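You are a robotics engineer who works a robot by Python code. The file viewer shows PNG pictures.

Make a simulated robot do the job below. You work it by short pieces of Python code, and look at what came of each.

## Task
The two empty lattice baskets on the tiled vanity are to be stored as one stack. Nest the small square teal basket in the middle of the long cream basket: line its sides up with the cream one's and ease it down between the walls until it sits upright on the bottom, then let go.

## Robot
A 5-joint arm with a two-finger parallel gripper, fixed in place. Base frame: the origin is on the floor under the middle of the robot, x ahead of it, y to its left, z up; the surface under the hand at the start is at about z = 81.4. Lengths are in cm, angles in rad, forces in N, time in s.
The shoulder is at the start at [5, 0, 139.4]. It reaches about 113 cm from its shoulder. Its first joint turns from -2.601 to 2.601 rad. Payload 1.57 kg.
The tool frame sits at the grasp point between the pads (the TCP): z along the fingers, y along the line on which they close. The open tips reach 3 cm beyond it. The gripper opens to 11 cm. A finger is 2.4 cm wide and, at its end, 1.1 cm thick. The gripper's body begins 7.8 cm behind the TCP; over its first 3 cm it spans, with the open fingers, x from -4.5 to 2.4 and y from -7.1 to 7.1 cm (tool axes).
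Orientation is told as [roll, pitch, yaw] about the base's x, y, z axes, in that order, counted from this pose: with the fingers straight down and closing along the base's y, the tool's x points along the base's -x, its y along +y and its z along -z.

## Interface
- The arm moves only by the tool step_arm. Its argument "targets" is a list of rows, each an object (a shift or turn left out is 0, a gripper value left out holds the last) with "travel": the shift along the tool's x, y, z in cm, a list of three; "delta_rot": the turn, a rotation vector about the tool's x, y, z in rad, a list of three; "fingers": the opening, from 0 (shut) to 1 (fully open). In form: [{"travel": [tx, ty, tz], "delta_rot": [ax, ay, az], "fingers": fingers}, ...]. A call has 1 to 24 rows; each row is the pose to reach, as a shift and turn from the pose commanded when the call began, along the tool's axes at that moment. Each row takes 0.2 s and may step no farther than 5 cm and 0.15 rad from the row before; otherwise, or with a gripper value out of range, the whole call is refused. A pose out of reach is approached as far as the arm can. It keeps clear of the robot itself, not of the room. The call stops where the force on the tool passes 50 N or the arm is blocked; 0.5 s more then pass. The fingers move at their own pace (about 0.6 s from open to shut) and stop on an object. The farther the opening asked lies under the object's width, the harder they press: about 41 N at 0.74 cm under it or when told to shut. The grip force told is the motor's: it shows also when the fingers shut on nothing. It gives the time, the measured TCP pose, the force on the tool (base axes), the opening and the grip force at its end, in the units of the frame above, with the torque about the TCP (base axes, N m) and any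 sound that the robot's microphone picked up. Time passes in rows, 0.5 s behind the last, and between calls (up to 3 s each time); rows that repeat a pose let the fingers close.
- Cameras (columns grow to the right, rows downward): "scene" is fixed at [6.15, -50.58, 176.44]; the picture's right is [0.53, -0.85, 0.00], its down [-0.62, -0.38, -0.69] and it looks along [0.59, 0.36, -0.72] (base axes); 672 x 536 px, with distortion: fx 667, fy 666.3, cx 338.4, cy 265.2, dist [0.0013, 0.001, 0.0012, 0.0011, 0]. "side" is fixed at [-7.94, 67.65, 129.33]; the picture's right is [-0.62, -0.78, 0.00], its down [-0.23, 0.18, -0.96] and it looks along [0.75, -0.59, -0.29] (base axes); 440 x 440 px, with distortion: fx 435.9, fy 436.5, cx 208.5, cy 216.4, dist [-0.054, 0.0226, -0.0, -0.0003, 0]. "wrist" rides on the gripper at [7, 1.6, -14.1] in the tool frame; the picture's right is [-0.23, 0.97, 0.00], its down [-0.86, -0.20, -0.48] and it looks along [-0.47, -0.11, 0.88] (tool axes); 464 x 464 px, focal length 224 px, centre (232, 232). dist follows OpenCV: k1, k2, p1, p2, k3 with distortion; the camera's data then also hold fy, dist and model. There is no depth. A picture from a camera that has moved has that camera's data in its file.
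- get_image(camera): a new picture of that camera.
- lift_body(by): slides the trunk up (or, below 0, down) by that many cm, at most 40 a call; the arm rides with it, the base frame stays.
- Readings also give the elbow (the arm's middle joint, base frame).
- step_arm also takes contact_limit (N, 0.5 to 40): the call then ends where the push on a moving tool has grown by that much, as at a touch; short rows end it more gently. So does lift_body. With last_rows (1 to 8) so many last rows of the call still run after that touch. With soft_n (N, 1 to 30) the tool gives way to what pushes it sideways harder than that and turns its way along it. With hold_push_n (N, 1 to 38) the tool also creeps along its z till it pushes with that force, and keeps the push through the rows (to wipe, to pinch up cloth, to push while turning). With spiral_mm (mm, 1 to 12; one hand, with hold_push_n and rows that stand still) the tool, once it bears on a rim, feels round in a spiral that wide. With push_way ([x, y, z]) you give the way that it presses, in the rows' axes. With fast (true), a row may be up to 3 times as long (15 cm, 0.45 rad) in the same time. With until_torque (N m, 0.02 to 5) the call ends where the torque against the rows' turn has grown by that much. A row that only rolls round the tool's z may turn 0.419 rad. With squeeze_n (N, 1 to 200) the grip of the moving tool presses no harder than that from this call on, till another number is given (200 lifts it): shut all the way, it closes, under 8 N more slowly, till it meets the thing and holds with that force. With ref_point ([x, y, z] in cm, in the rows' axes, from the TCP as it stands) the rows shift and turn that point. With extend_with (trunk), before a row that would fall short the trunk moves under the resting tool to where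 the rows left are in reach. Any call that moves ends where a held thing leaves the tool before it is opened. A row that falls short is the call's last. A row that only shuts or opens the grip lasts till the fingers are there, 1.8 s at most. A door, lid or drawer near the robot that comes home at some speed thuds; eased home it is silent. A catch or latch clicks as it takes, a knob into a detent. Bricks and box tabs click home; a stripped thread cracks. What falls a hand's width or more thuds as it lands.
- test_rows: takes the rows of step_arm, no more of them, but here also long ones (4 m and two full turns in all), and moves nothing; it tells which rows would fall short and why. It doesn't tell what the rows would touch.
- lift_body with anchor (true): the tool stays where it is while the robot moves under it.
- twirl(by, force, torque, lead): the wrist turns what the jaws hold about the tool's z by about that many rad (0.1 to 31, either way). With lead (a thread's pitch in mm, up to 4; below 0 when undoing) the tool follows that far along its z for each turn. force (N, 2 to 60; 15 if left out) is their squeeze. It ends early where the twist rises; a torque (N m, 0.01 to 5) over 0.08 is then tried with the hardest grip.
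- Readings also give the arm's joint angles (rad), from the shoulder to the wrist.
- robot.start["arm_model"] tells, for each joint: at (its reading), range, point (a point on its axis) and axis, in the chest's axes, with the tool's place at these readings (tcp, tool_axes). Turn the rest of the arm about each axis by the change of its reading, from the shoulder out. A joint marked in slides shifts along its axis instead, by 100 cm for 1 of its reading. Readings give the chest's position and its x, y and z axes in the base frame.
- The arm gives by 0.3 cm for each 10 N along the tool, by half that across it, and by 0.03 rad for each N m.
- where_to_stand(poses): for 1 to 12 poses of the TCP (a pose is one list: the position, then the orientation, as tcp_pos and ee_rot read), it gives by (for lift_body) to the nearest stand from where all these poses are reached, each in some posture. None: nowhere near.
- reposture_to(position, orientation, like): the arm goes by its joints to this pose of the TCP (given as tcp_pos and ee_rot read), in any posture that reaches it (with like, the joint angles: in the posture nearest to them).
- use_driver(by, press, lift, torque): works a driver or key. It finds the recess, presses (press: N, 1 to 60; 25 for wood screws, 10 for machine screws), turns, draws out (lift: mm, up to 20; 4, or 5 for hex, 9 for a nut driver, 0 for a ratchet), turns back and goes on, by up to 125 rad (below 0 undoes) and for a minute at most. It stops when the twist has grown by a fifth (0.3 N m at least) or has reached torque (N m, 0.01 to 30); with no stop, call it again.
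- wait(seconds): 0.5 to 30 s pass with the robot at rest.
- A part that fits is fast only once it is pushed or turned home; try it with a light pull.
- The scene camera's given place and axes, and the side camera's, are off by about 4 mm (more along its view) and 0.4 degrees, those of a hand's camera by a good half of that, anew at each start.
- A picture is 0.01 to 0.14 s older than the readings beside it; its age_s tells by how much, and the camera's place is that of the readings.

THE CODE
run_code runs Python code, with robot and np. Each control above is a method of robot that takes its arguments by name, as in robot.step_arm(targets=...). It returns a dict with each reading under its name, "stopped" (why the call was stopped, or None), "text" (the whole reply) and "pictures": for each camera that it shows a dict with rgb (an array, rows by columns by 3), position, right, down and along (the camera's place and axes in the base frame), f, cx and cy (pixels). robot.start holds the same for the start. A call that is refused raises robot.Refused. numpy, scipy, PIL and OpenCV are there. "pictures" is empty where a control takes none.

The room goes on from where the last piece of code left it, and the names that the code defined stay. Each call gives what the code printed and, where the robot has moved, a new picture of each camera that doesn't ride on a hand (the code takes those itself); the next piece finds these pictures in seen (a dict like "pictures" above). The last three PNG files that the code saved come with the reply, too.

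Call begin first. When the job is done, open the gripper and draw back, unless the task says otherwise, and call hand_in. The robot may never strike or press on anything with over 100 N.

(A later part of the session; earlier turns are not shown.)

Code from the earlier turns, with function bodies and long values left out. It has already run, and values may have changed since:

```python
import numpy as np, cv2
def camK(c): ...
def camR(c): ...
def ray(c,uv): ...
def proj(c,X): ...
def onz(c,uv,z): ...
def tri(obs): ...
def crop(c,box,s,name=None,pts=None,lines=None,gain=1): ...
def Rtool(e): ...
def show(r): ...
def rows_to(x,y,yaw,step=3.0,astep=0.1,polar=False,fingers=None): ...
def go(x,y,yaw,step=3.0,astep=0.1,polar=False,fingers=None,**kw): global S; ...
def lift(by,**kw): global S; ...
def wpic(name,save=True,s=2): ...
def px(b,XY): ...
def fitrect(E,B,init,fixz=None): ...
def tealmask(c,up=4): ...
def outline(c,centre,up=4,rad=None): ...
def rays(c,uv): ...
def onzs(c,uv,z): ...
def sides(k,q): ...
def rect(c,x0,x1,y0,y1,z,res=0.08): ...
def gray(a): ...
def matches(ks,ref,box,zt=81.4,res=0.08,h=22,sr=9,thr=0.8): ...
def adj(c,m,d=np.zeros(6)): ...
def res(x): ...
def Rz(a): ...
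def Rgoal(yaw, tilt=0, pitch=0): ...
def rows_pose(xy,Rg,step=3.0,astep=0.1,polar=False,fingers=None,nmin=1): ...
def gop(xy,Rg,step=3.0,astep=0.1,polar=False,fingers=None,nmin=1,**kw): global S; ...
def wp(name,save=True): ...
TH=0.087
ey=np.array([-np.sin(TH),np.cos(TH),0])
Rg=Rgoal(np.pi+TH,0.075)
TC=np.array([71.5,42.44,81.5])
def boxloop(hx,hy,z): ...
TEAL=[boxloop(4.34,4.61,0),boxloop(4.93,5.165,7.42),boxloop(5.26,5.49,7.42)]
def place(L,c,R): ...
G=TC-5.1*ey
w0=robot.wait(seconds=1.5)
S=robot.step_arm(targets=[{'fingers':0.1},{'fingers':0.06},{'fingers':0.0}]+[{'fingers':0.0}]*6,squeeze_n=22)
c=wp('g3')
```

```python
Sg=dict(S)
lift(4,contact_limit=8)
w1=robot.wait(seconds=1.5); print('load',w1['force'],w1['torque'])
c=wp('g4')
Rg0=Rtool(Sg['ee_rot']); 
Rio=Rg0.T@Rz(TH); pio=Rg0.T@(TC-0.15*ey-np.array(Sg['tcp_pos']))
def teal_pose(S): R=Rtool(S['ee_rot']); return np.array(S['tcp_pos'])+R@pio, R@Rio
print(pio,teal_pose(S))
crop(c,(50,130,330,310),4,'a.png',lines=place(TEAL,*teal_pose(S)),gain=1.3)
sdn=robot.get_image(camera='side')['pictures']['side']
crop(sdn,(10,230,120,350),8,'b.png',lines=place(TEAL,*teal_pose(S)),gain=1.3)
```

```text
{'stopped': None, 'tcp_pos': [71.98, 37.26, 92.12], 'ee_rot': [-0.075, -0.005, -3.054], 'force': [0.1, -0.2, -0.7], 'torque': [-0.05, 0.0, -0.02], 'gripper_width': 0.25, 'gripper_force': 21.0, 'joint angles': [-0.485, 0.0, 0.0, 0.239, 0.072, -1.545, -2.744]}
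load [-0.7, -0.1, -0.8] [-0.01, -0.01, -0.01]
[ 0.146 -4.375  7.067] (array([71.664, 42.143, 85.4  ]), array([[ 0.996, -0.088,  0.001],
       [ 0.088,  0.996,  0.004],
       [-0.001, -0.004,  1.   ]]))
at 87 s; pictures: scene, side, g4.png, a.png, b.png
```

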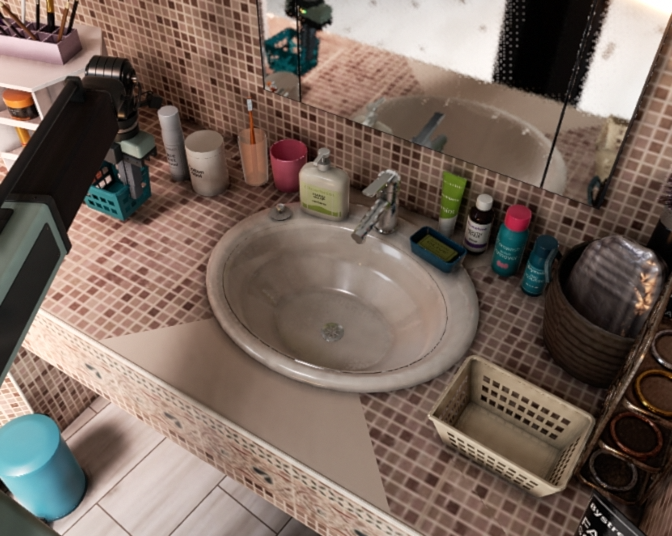

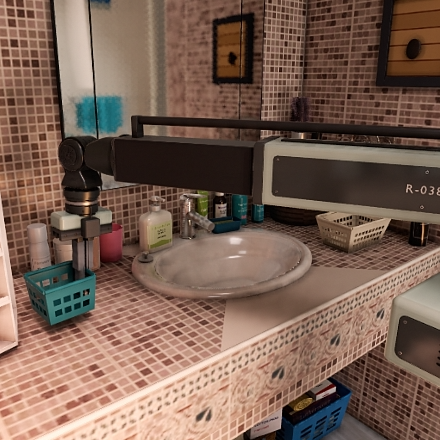

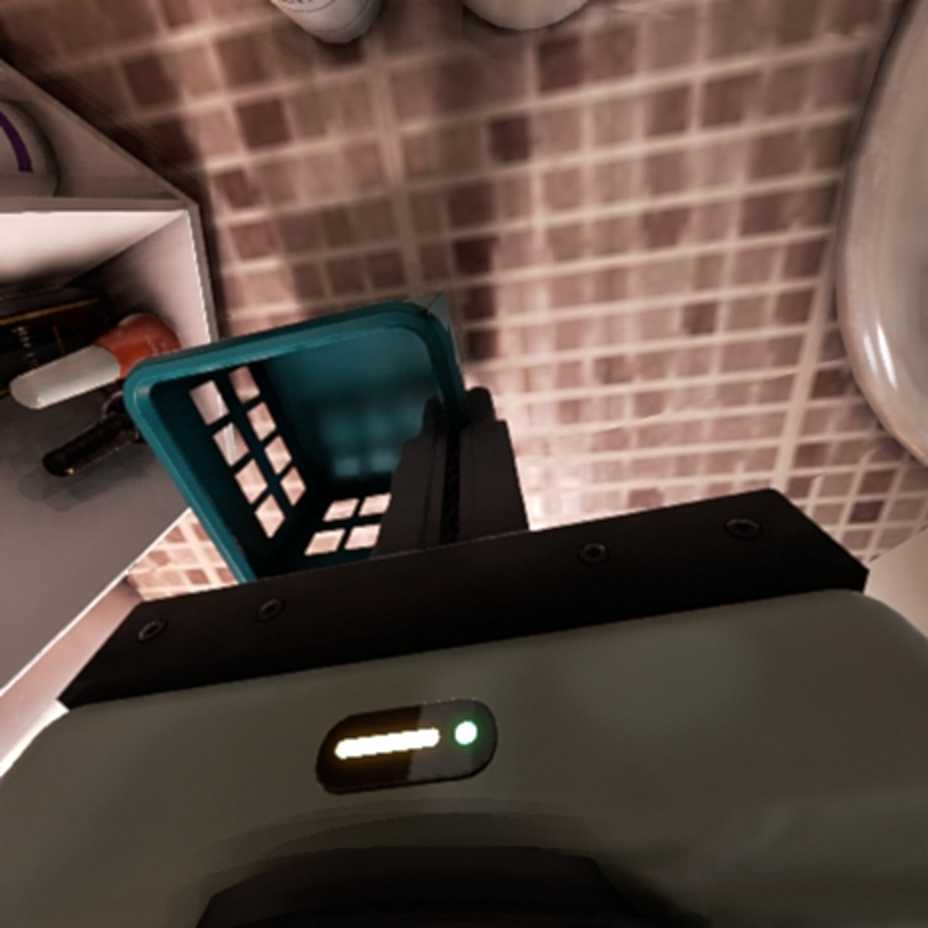

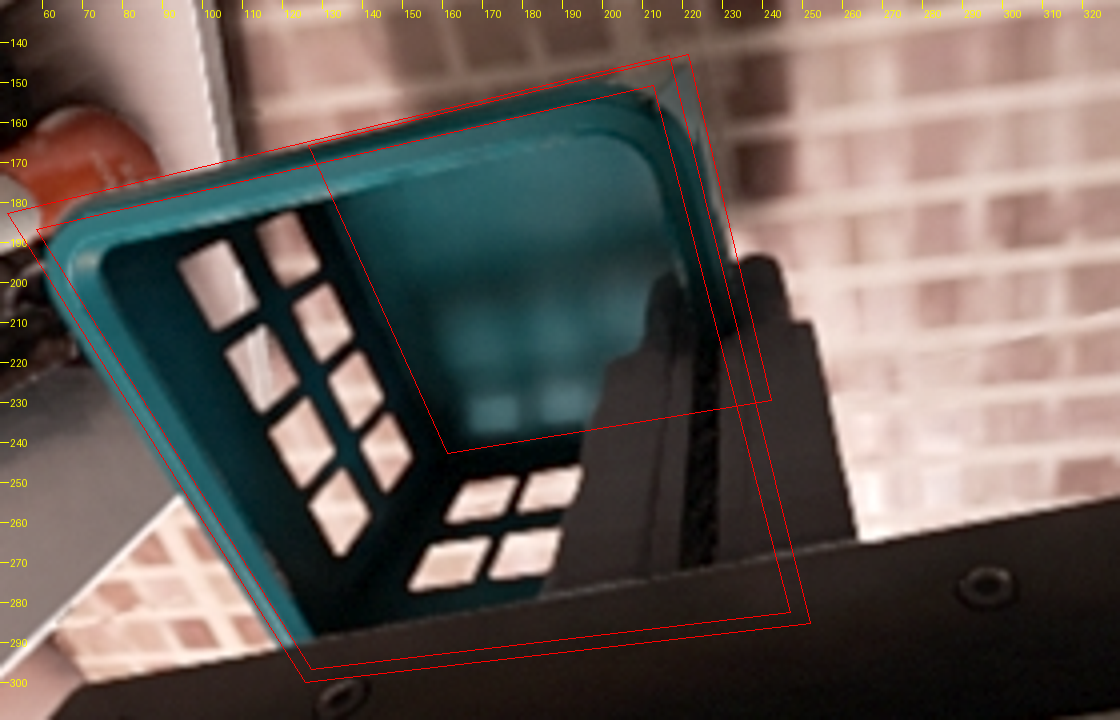

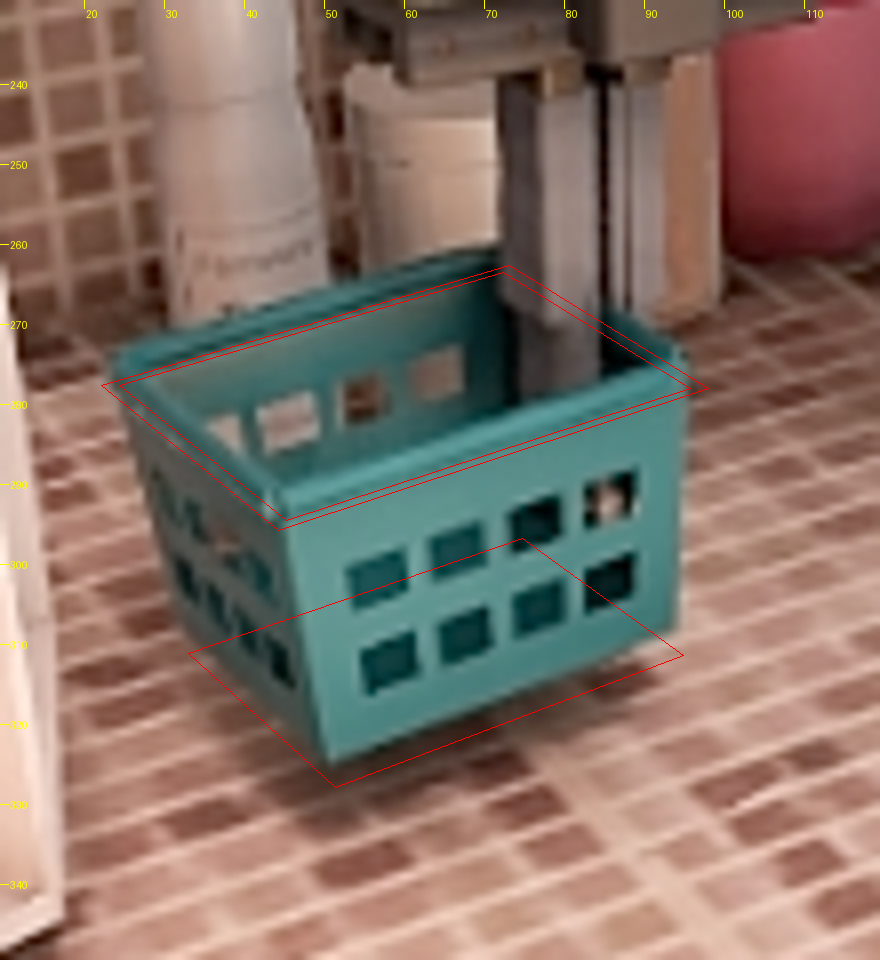

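```python
gop([69,31],Rgoal(np.pi+TH,0.077),step=1.2)
lift(20)
gop([66,15],Rgoal(1.6,0.077),step=2,astep=0.09,polar=True)
gop([68,-8],Rgoal(-0.052,0.077),step=2,astep=0.09,polar=True)
c=wp('g5')
```

```text
{'stopped': None, 'tcp_pos': [69.06, 30.94, 92.2], 'ee_rot': [-0.075, -0.003, -3.054], 'force': [0.2, 0.1, -0.6], 'torque': [-0.05, 0.02, -0.02], 'gripper_width': 0.25, 'gripper_force': 21.0, 'joint angles': [-0.426, 0.0, 0.0, 0.185, 0.073, -1.548, -2.803]}
{'stopped': None, 'tcp_pos': [68.98, 30.98, 112.26], 'ee_rot': [-0.078, 0.003, -3.055], 'force': [0.0, -1.1, -0.8], 'torque': [-0.03, -0.03, 0.03], 'gripper_width': 0.25, 'gripper_force': 21.2, 'joint angles': [-0.428, 0.0, 0.0, 0.183, 0.072, -1.541, -2.803]}
{'stopped': None, 'tcp_pos': [66.08, 15.09, 112.28], 'ee_rot': [-0.076, 0.002, 1.596], 'force': [-0.1, -0.2, 0.1], 'torque': [-0.01, 0.08, -0.01], 'gripper_width': 0.25, 'gripper_force': 21.3, 'joint angles': [-0.25, 0.0, 0.0, 0.091, -0.019, -1.497, -1.347]}
{'stopped': None, 'tcp_pos': [67.92, -8.11, 112.19], 'ee_rot': [-0.077, 0.001, -0.048], 'force': [-0.1, 0.1, -1.4], 'torque': [0.04, -0.02, 0.04], 'gripper_width': 0.25, 'gripper_force': 21.0, 'joint angles': [0.099, 0.0, 0.0, 0.113, -0.077, -1.567, -0.051]}
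at 102 s; pictures: scene, side, g5.png
```

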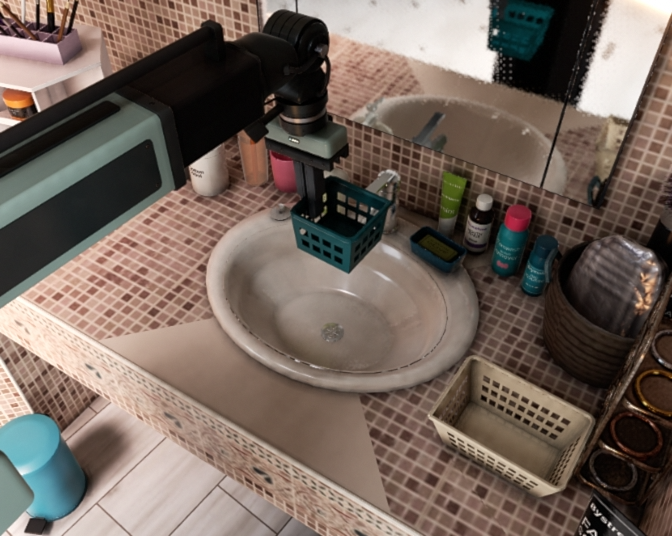

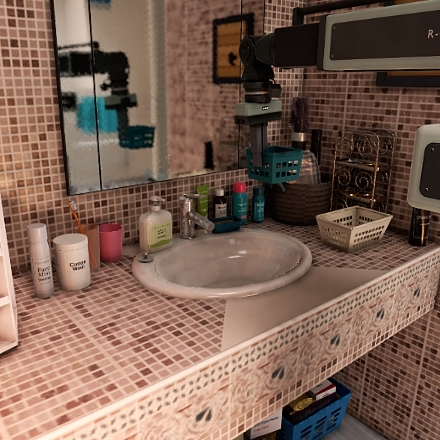

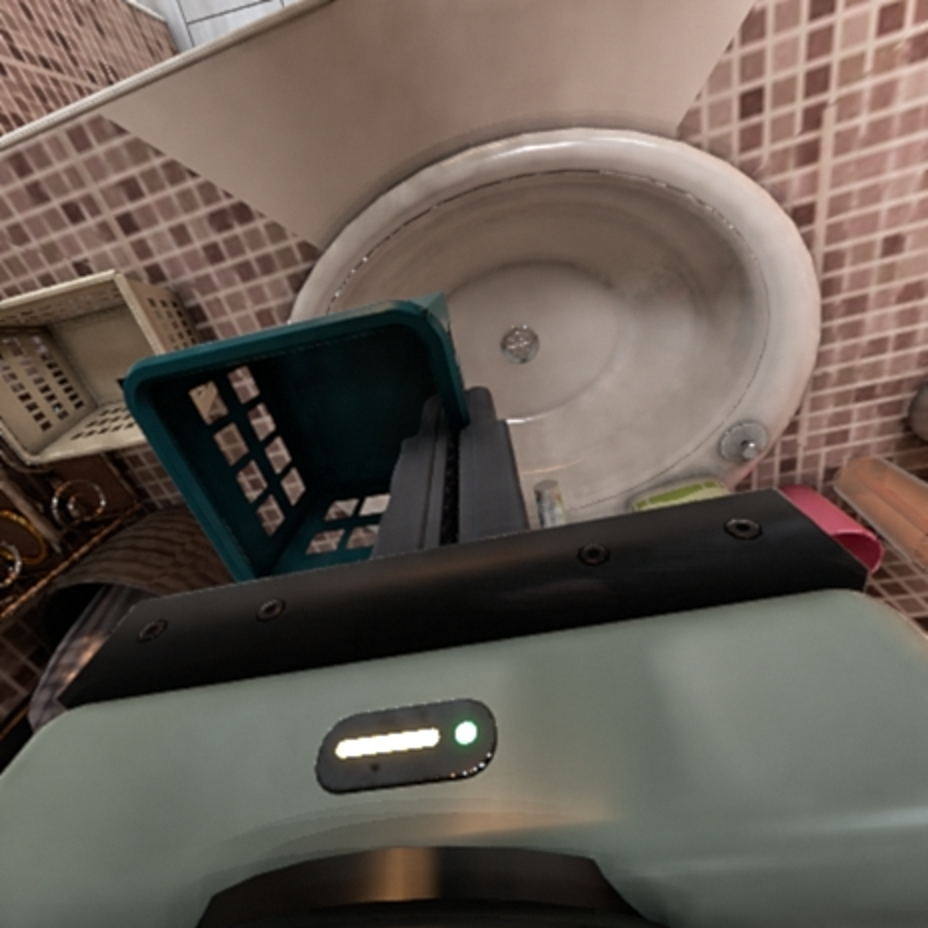

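```python
CC=np.array([63.38,-45.46,82.0]); CT=-0.052
pio=np.array([0.05,-4.4,7.05])
Rp=Rgoal(CT,0.077)
Pp=CC-Rp@pio; print('place tcp',Pp)
gop(Pp[:2],Rp,step=2,polar=True)
lift(99.8-S['tcp_pos'][2],contact_limit=4)
c=wp('p1')
CREAM=[boxloop(4.42,7.68,0),boxloop(7.03,10.32,8.42)]
crop(c,(40,60,320,300),4,'a.png',lines=place(TEAL,*teal_pose(S))+place(CREAM,CC,Rz(CT)),gain=1.4)
print(teal_pose(S))
```

```text
place tcp [ 63.686 -40.54   88.691]
{'stopped': None, 'tcp_pos': [63.57, -40.59, 112.22], 'ee_rot': [-0.075, 0.0, -0.048], 'force': [-0.8, -0.1, -0.9], 'torque': [0.05, 0.0, 0.0], 'gripper_width': 0.25, 'gripper_force': 20.7, 'joint angles': [0.585, 0.0, 0.0, 0.183, -0.066, -1.532, -0.534]}
{'stopped': None, 'tcp_pos': [63.61, -40.65, 99.79], 'ee_rot': [-0.078, 0.002, -0.048], 'force': [0.4, -0.2, -0.9], 'torque': [0.0, 0.02, -0.02], 'gripper_width': 0.25, 'gripper_force': 20.7, 'joint angles': [0.585, 0.0, 0.0, 0.183, -0.066, -1.532, -0.534]}
(array([ 63.31 , -45.577,  93.104]), array([[-0.999, -0.048,  0.006],
       [ 0.048, -0.999, -0.001],
       [ 0.006, -0.001,  1.   ]]))
at 116 s; pictures: scene, side, p1.png, a.png
```

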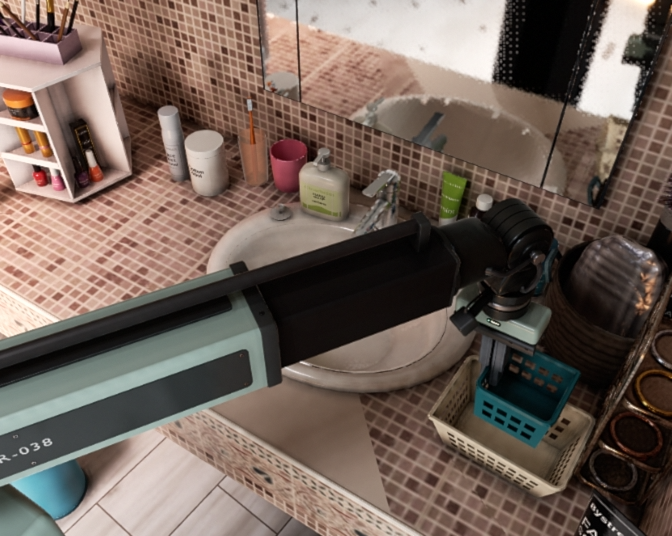

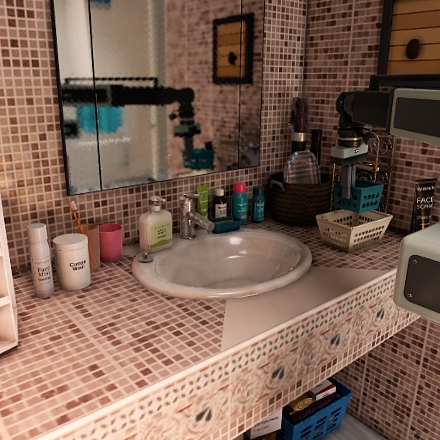

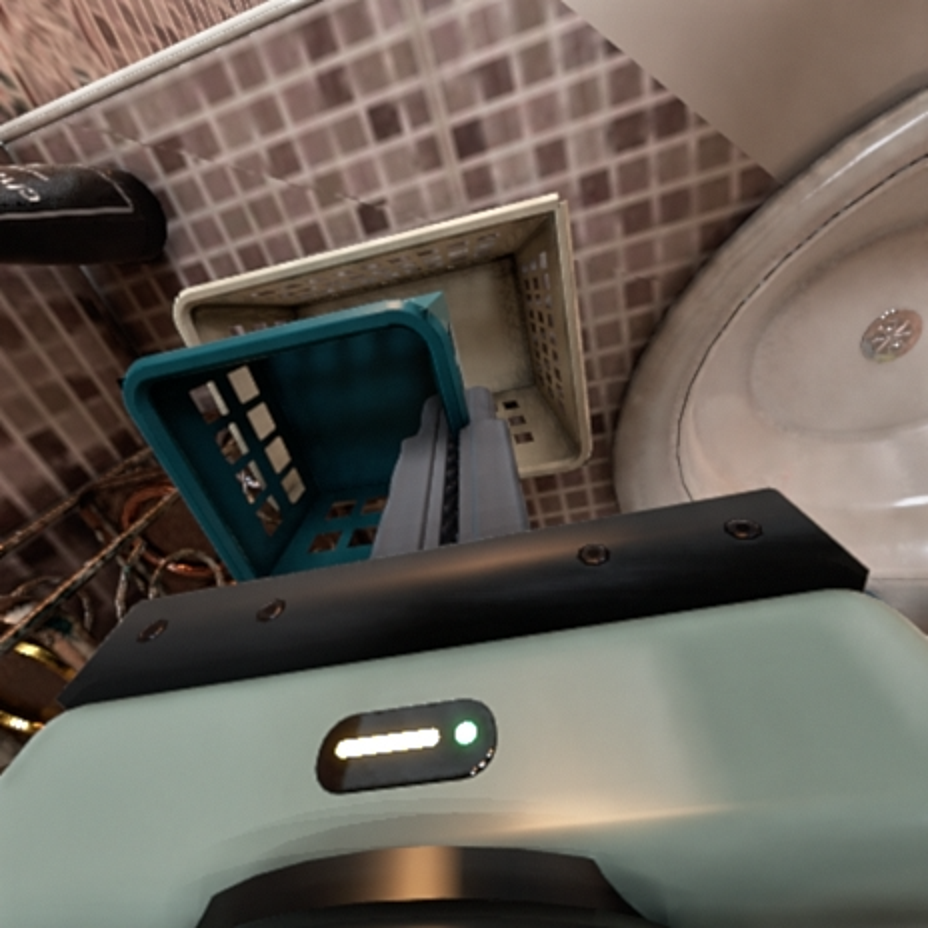

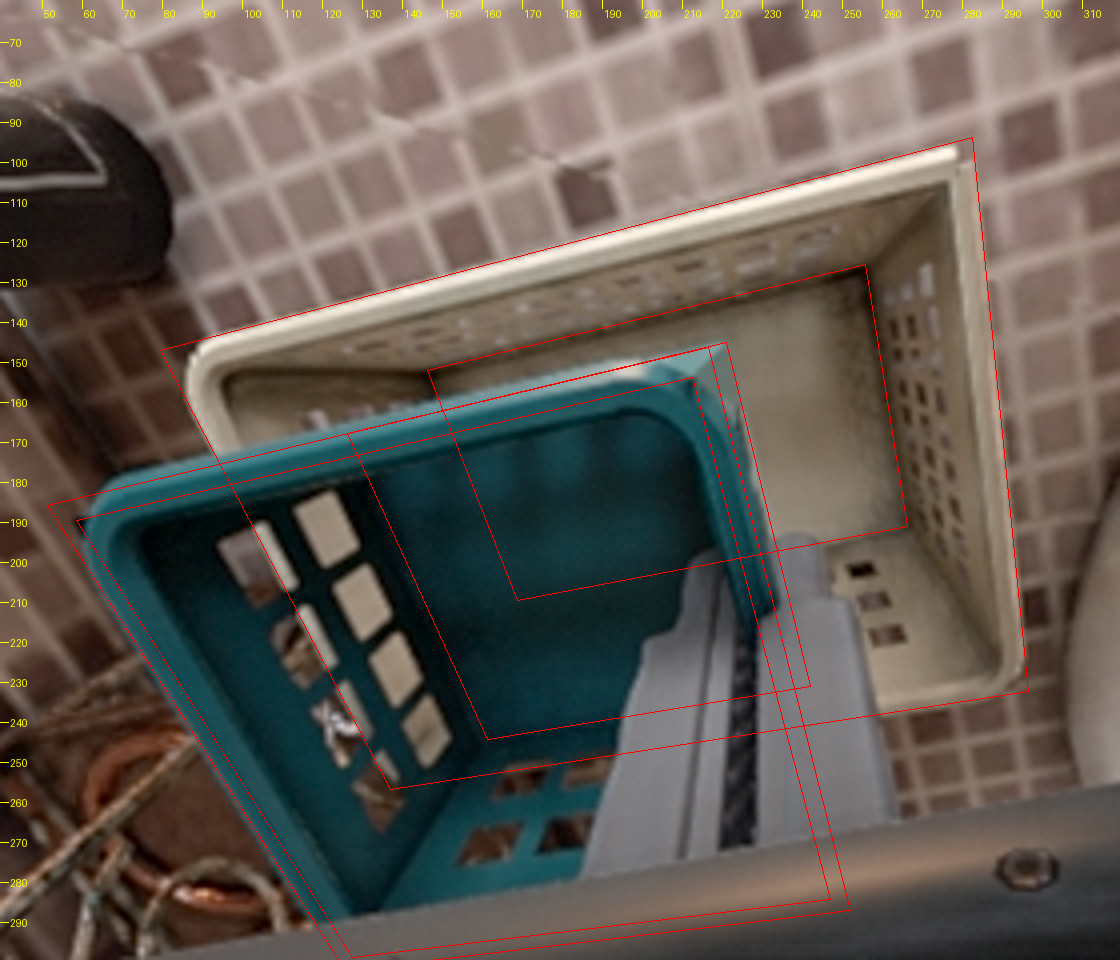

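```python
lift(90.8-S['tcp_pos'][2],contact_limit=3)
w2=robot.wait(seconds=1.5); print('load',w2['force'],w2['torque'])
c=wp('p2')
crop(c,(20,70,350,310),4,'a.png',lines=place(TEAL,*teal_pose(S))+place(CREAM,CC,Rz(CT)),gain=1.4)
print(teal_pose(S))
scn=robot.get_image(camera='scene')['pictures']['scene']
crop(scn,(415,340,615,510),6,'b.png',gain=1.2)
```

```text
{'stopped': None, 'tcp_pos': [63.6, -40.57, 90.76], 'ee_rot': [-0.078, 0.002, -0.048], 'force': [-0.7, -0.4, -1.4], 'torque': [0.02, -0.01, -0.01], 'gripper_width': 0.25, 'gripper_force': 21.2, 'joint angles': [0.583, 0.0, 0.0, 0.183, -0.066, -1.532, -0.534]}
load [0.1, 0.5, -0.6] [0.02, -0.01, 0.03]
(array([ 63.3  , -45.497,  84.074]), array([[-0.999, -0.048,  0.006],
       [ 0.048, -0.999, -0.001],
       [ 0.006, -0.001,  1.   ]]))
at 123 s; pictures: scene, side, p2.png, a.png, b.png
```

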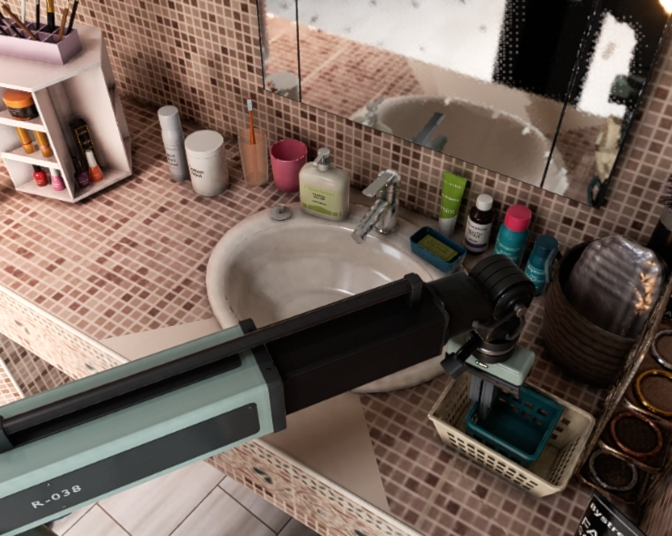

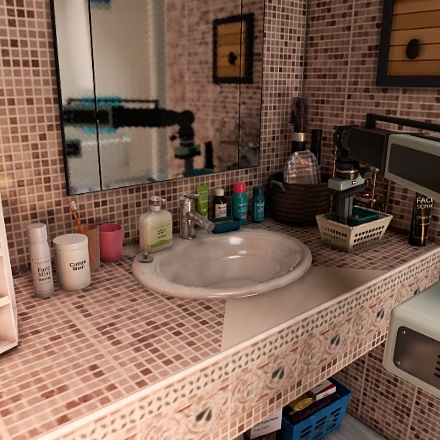

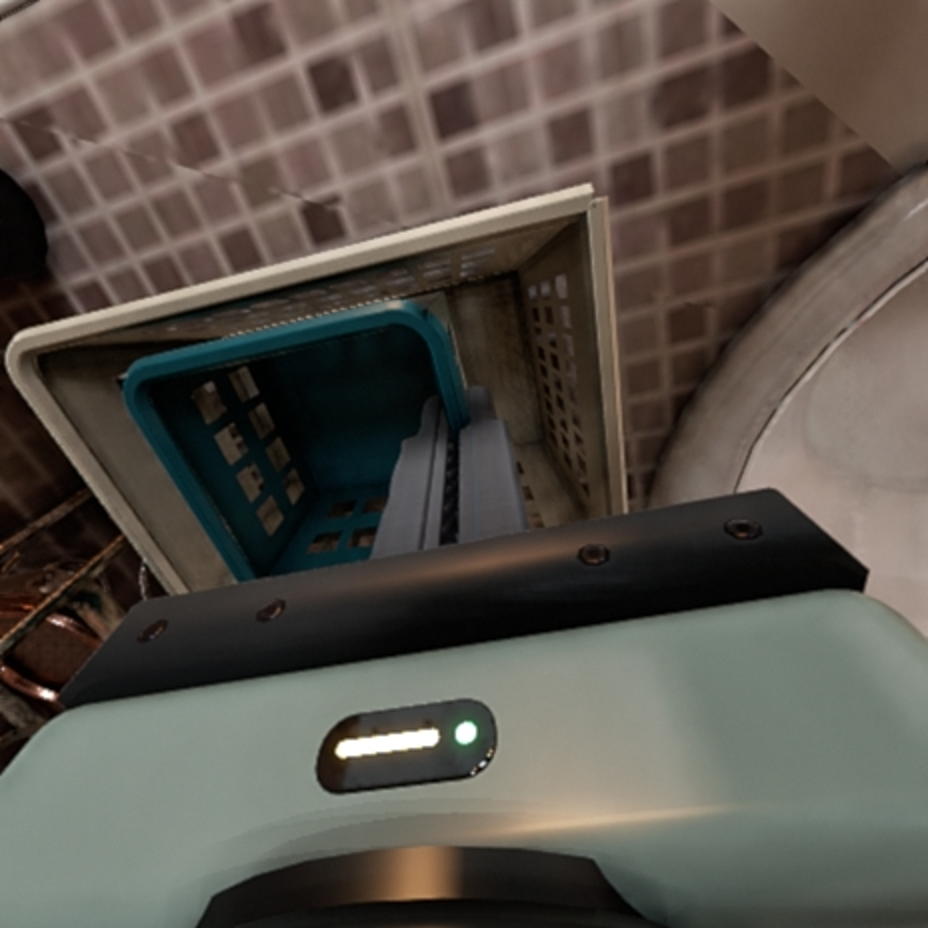

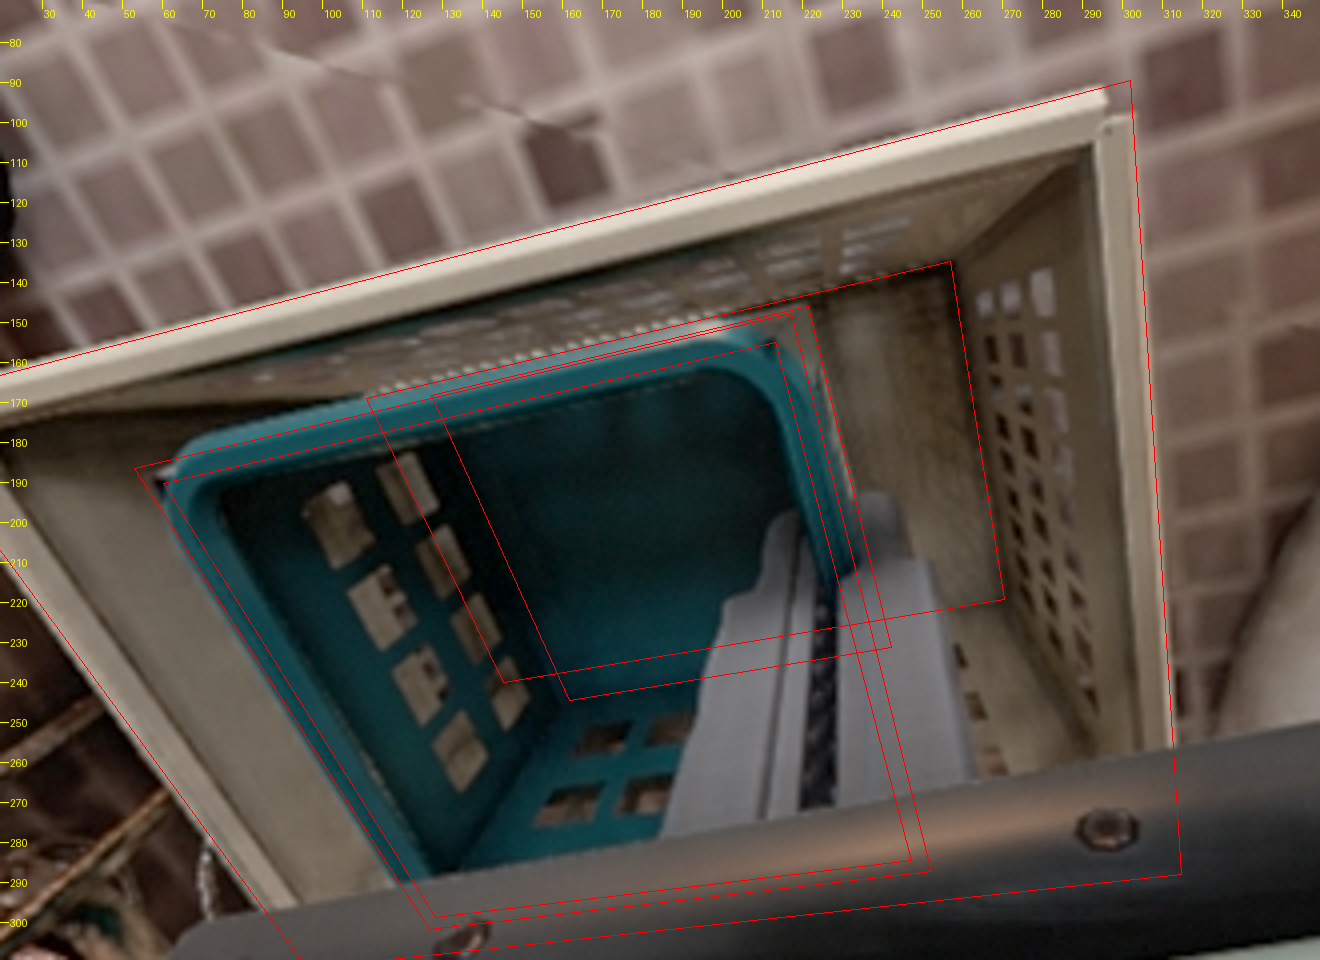

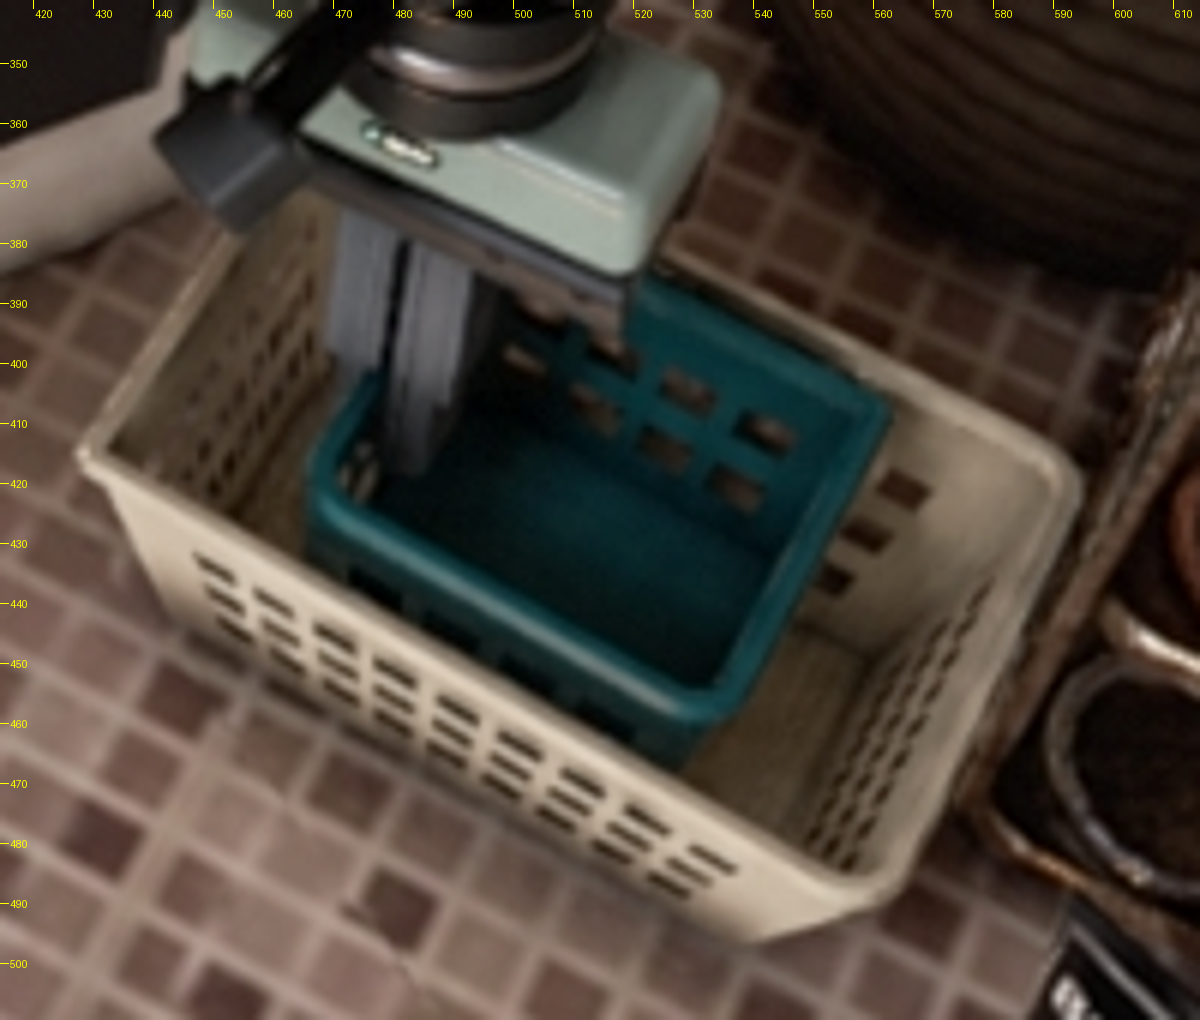

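```python
def rest():
    w=robot.wait(seconds=1.5); print('   rest',w['tcp_pos'],w['force'],w['torque']); return w
lift(-1.2,contact_limit=3); w=rest()
for i in range(6):
    lift(-0.25,contact_limit=3); w=rest()
    if w['force'][2]>1.2 or S['stopped']: break
c=wp('p3')
crop(c,(20,70,350,310),4,'a.png',lines=place(TEAL,*teal_pose(S))+place(CREAM,CC,Rz(CT)),gain=1.4)
print(teal_pose(S))
```

```text
{'stopped': None, 'tcp_pos': [63.59, -40.62, 89.66], 'ee_rot': [-0.078, 0.002, -0.048], 'force': [-0.7, 0.4, -2.3], 'torque': [0.03, 0.0, -0.01], 'gripper_width': 0.25, 'gripper_force': 20.7, 'joint angles': [0.585, 0.0, 0.0, 0.183, -0.066, -1.532, -0.534]}
   rest [63.59, -40.62, 89.66] [-0.9, 0.3, -1.5] [0.02, 0.0, -0.01]
{'stopped': None, 'tcp_pos': [63.58, -40.67, 89.36], 'ee_rot': [-0.076, -0.001, -0.054], 'force': [-0.5, -0.7, -0.7], 'torque': [0.02, -0.03, 0.02], 'gripper_width': 0.25, 'gripper_force': 20.8, 'joint angles': [0.585, 0.0, 0.0, 0.183, -0.066, -1.532, -0.527]}
   rest [63.58, -40.67, 89.36] [0.1, -0.5, -0.4] [0.03, -0.04, 0.01]
{'stopped': None, 'tcp_pos': [63.54, -40.64, 89.05], 'ee_rot': [-0.077, 0.003, -0.057], 'force': [-0.4, 0.2, 0.0], 'torque': [0.06, 0.01, -0.01], 'gripper_width': 0.25, 'gripper_force': 21.2, 'joint angles': [0.585, 0.0, 0.0, 0.183, -0.066, -1.534, -0.525]}
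   rest [63.55, -40.64, 89.06] [0.1, -0.5, -1.1] [0.05, -0.05, 0.02]
{'stopped': None, 'tcp_pos': [63.66, -40.6, 88.95], 'ee_rot': [-0.077, 0.002, -0.057], 'force': [-0.5, 0.4, -1.3], 'torque': [0.04, 0.04, 0.01], 'gripper_width': 0.25, 'gripper_force': 20.9, 'joint angles': [0.585, 0.0, 0.0, 0.183, -0.066, -1.532, -0.527]}
   rest [63.66, -40.6, 88.96] [0.3, -0.3, -0.8] [0.03, -0.04, 0.06]
{'stopped': 'the force on the tool changed by as much as was asked; the commanded pose is now the measured one', 'tcp_pos': [63.63, -40.61, 88.81], 'ee_rot': [-0.077, 0.002, -0.057], 'force': [0.5, -1.2, -0.5], 'torque': [0.07, -0.06, 0.03], 'gripper_width': 0.25, 'gripper_force': 21.0, 'joint angles': [0.583, 0.0, 0.0, 0.183, -0.066, -1.532, -0.525]}
   rest [63.64, -40.61, 88.8] [0.2, -0.8, 0.2] [0.0, -0.02, -0.02]
(array([ 63.286, -45.528,  82.119]), array([[-0.998, -0.057,  0.006],
       [ 0.057, -0.998, -0.002],
       [ 0.006, -0.002,  1.   ]]))
at 135 s; pictures: scene, side, p3.png, a.png
```

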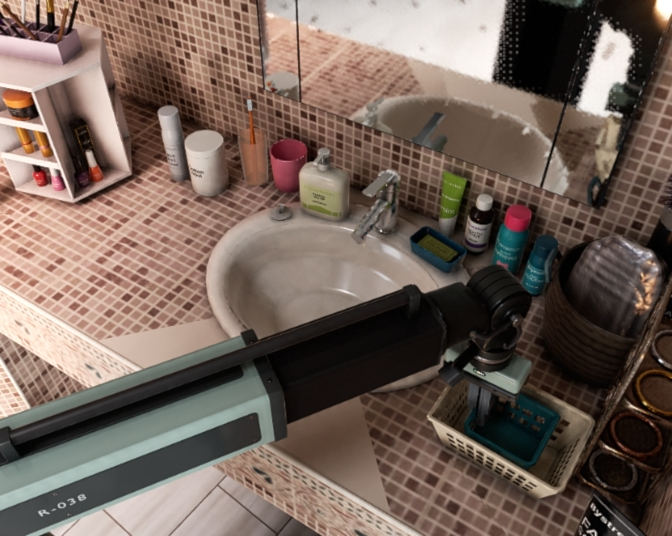

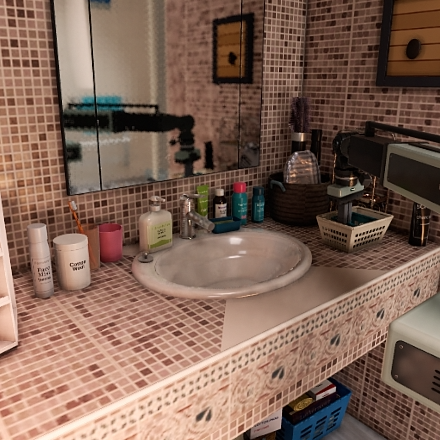

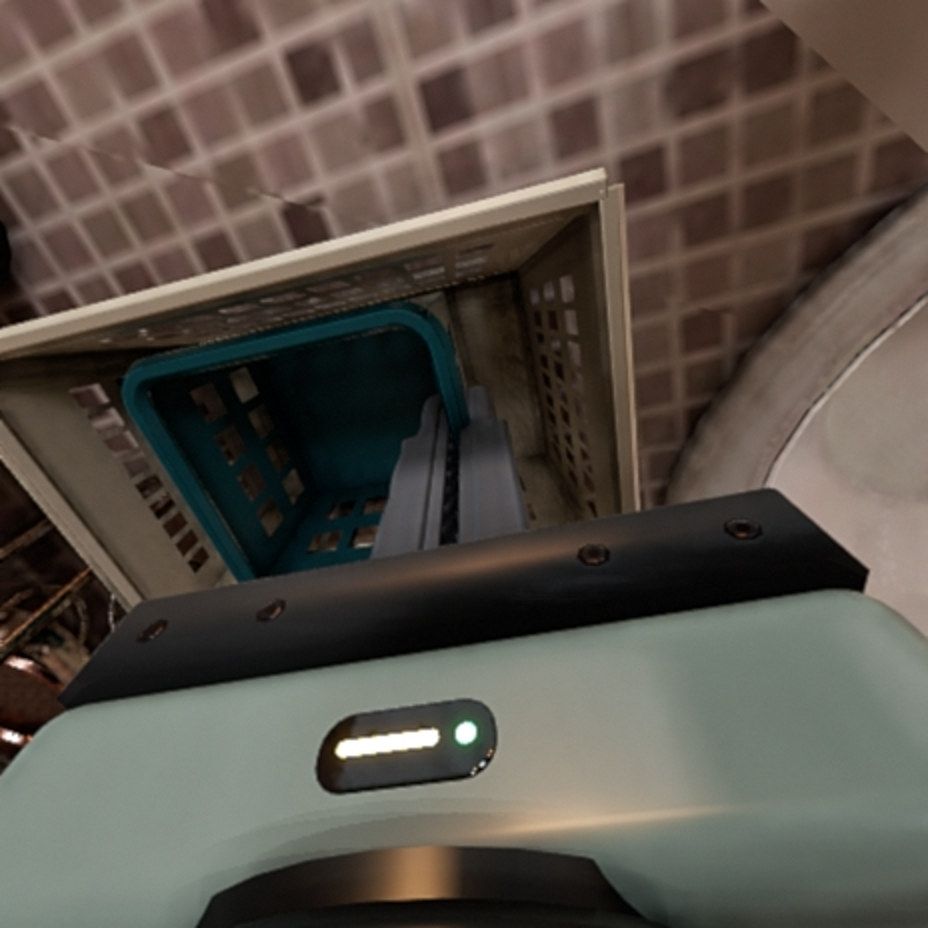

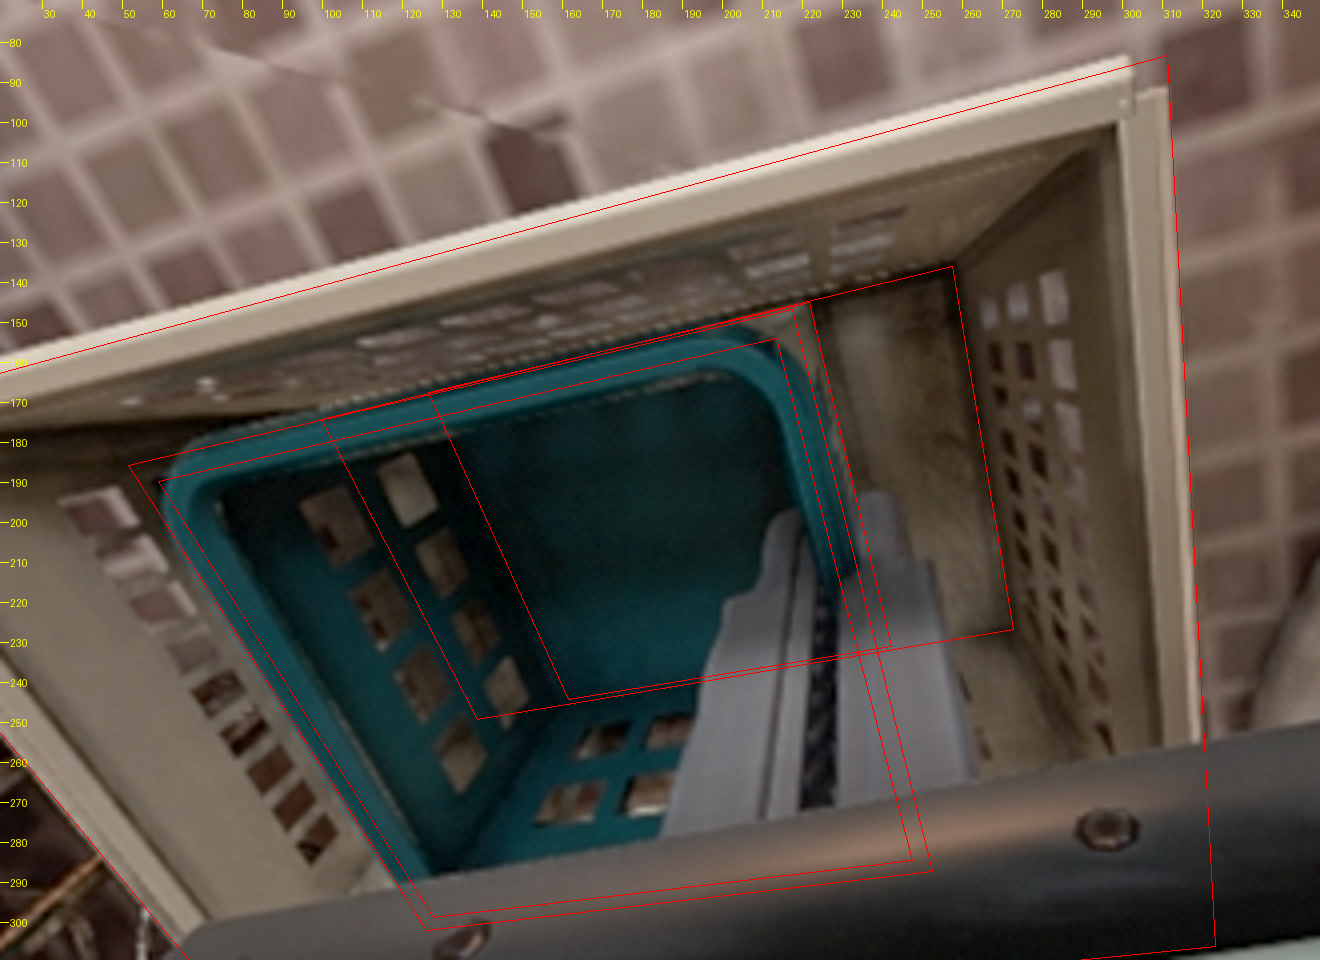

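```python
for i in range(4):
    lift(-0.15,contact_limit=6); w=rest()
    if w['force'][2]>3.5 or S['stopped']: break
c=wp('p4')
crop(c,(20,70,350,310),4,'a.png',lines=place(TEAL,*teal_pose(S))+place(CREAM,CC,Rz(CT)),gain=1.4)
print(teal_pose(S))
scn=robot.get_image(camera='scene')['pictures']['scene']
crop(scn,(415,340,615,510),6,'b.png',gain=1.2)
```

```text
{'stopped': 'the force on the tool changed by as much as was asked; the commanded pose is now the measured one', 'tcp_pos': [63.59, -40.56, 88.77], 'ee_rot': [-0.082, -0.001, -0.056], 'force': [0.3, 0.0, 4.6], 'torque': [-0.07, -0.04, 0.0], 'gripper_width': 0.25, 'gripper_force': 21.1, 'joint angles': [0.581, 0.0, 0.0, 0.183, -0.072, -1.529, -0.522]}
   rest [63.59, -40.56, 88.77] [0.6, -0.4, 3.0] [-0.06, 0.01, 0.02]
(array([ 63.269, -45.512,  82.104]), array([[-0.998, -0.056,  0.003],
       [ 0.056, -0.998,  0.003],
       [ 0.003,  0.003,  1.   ]]))
at 138 s; pictures: scene, side, p4.png, a.png, b.png
```

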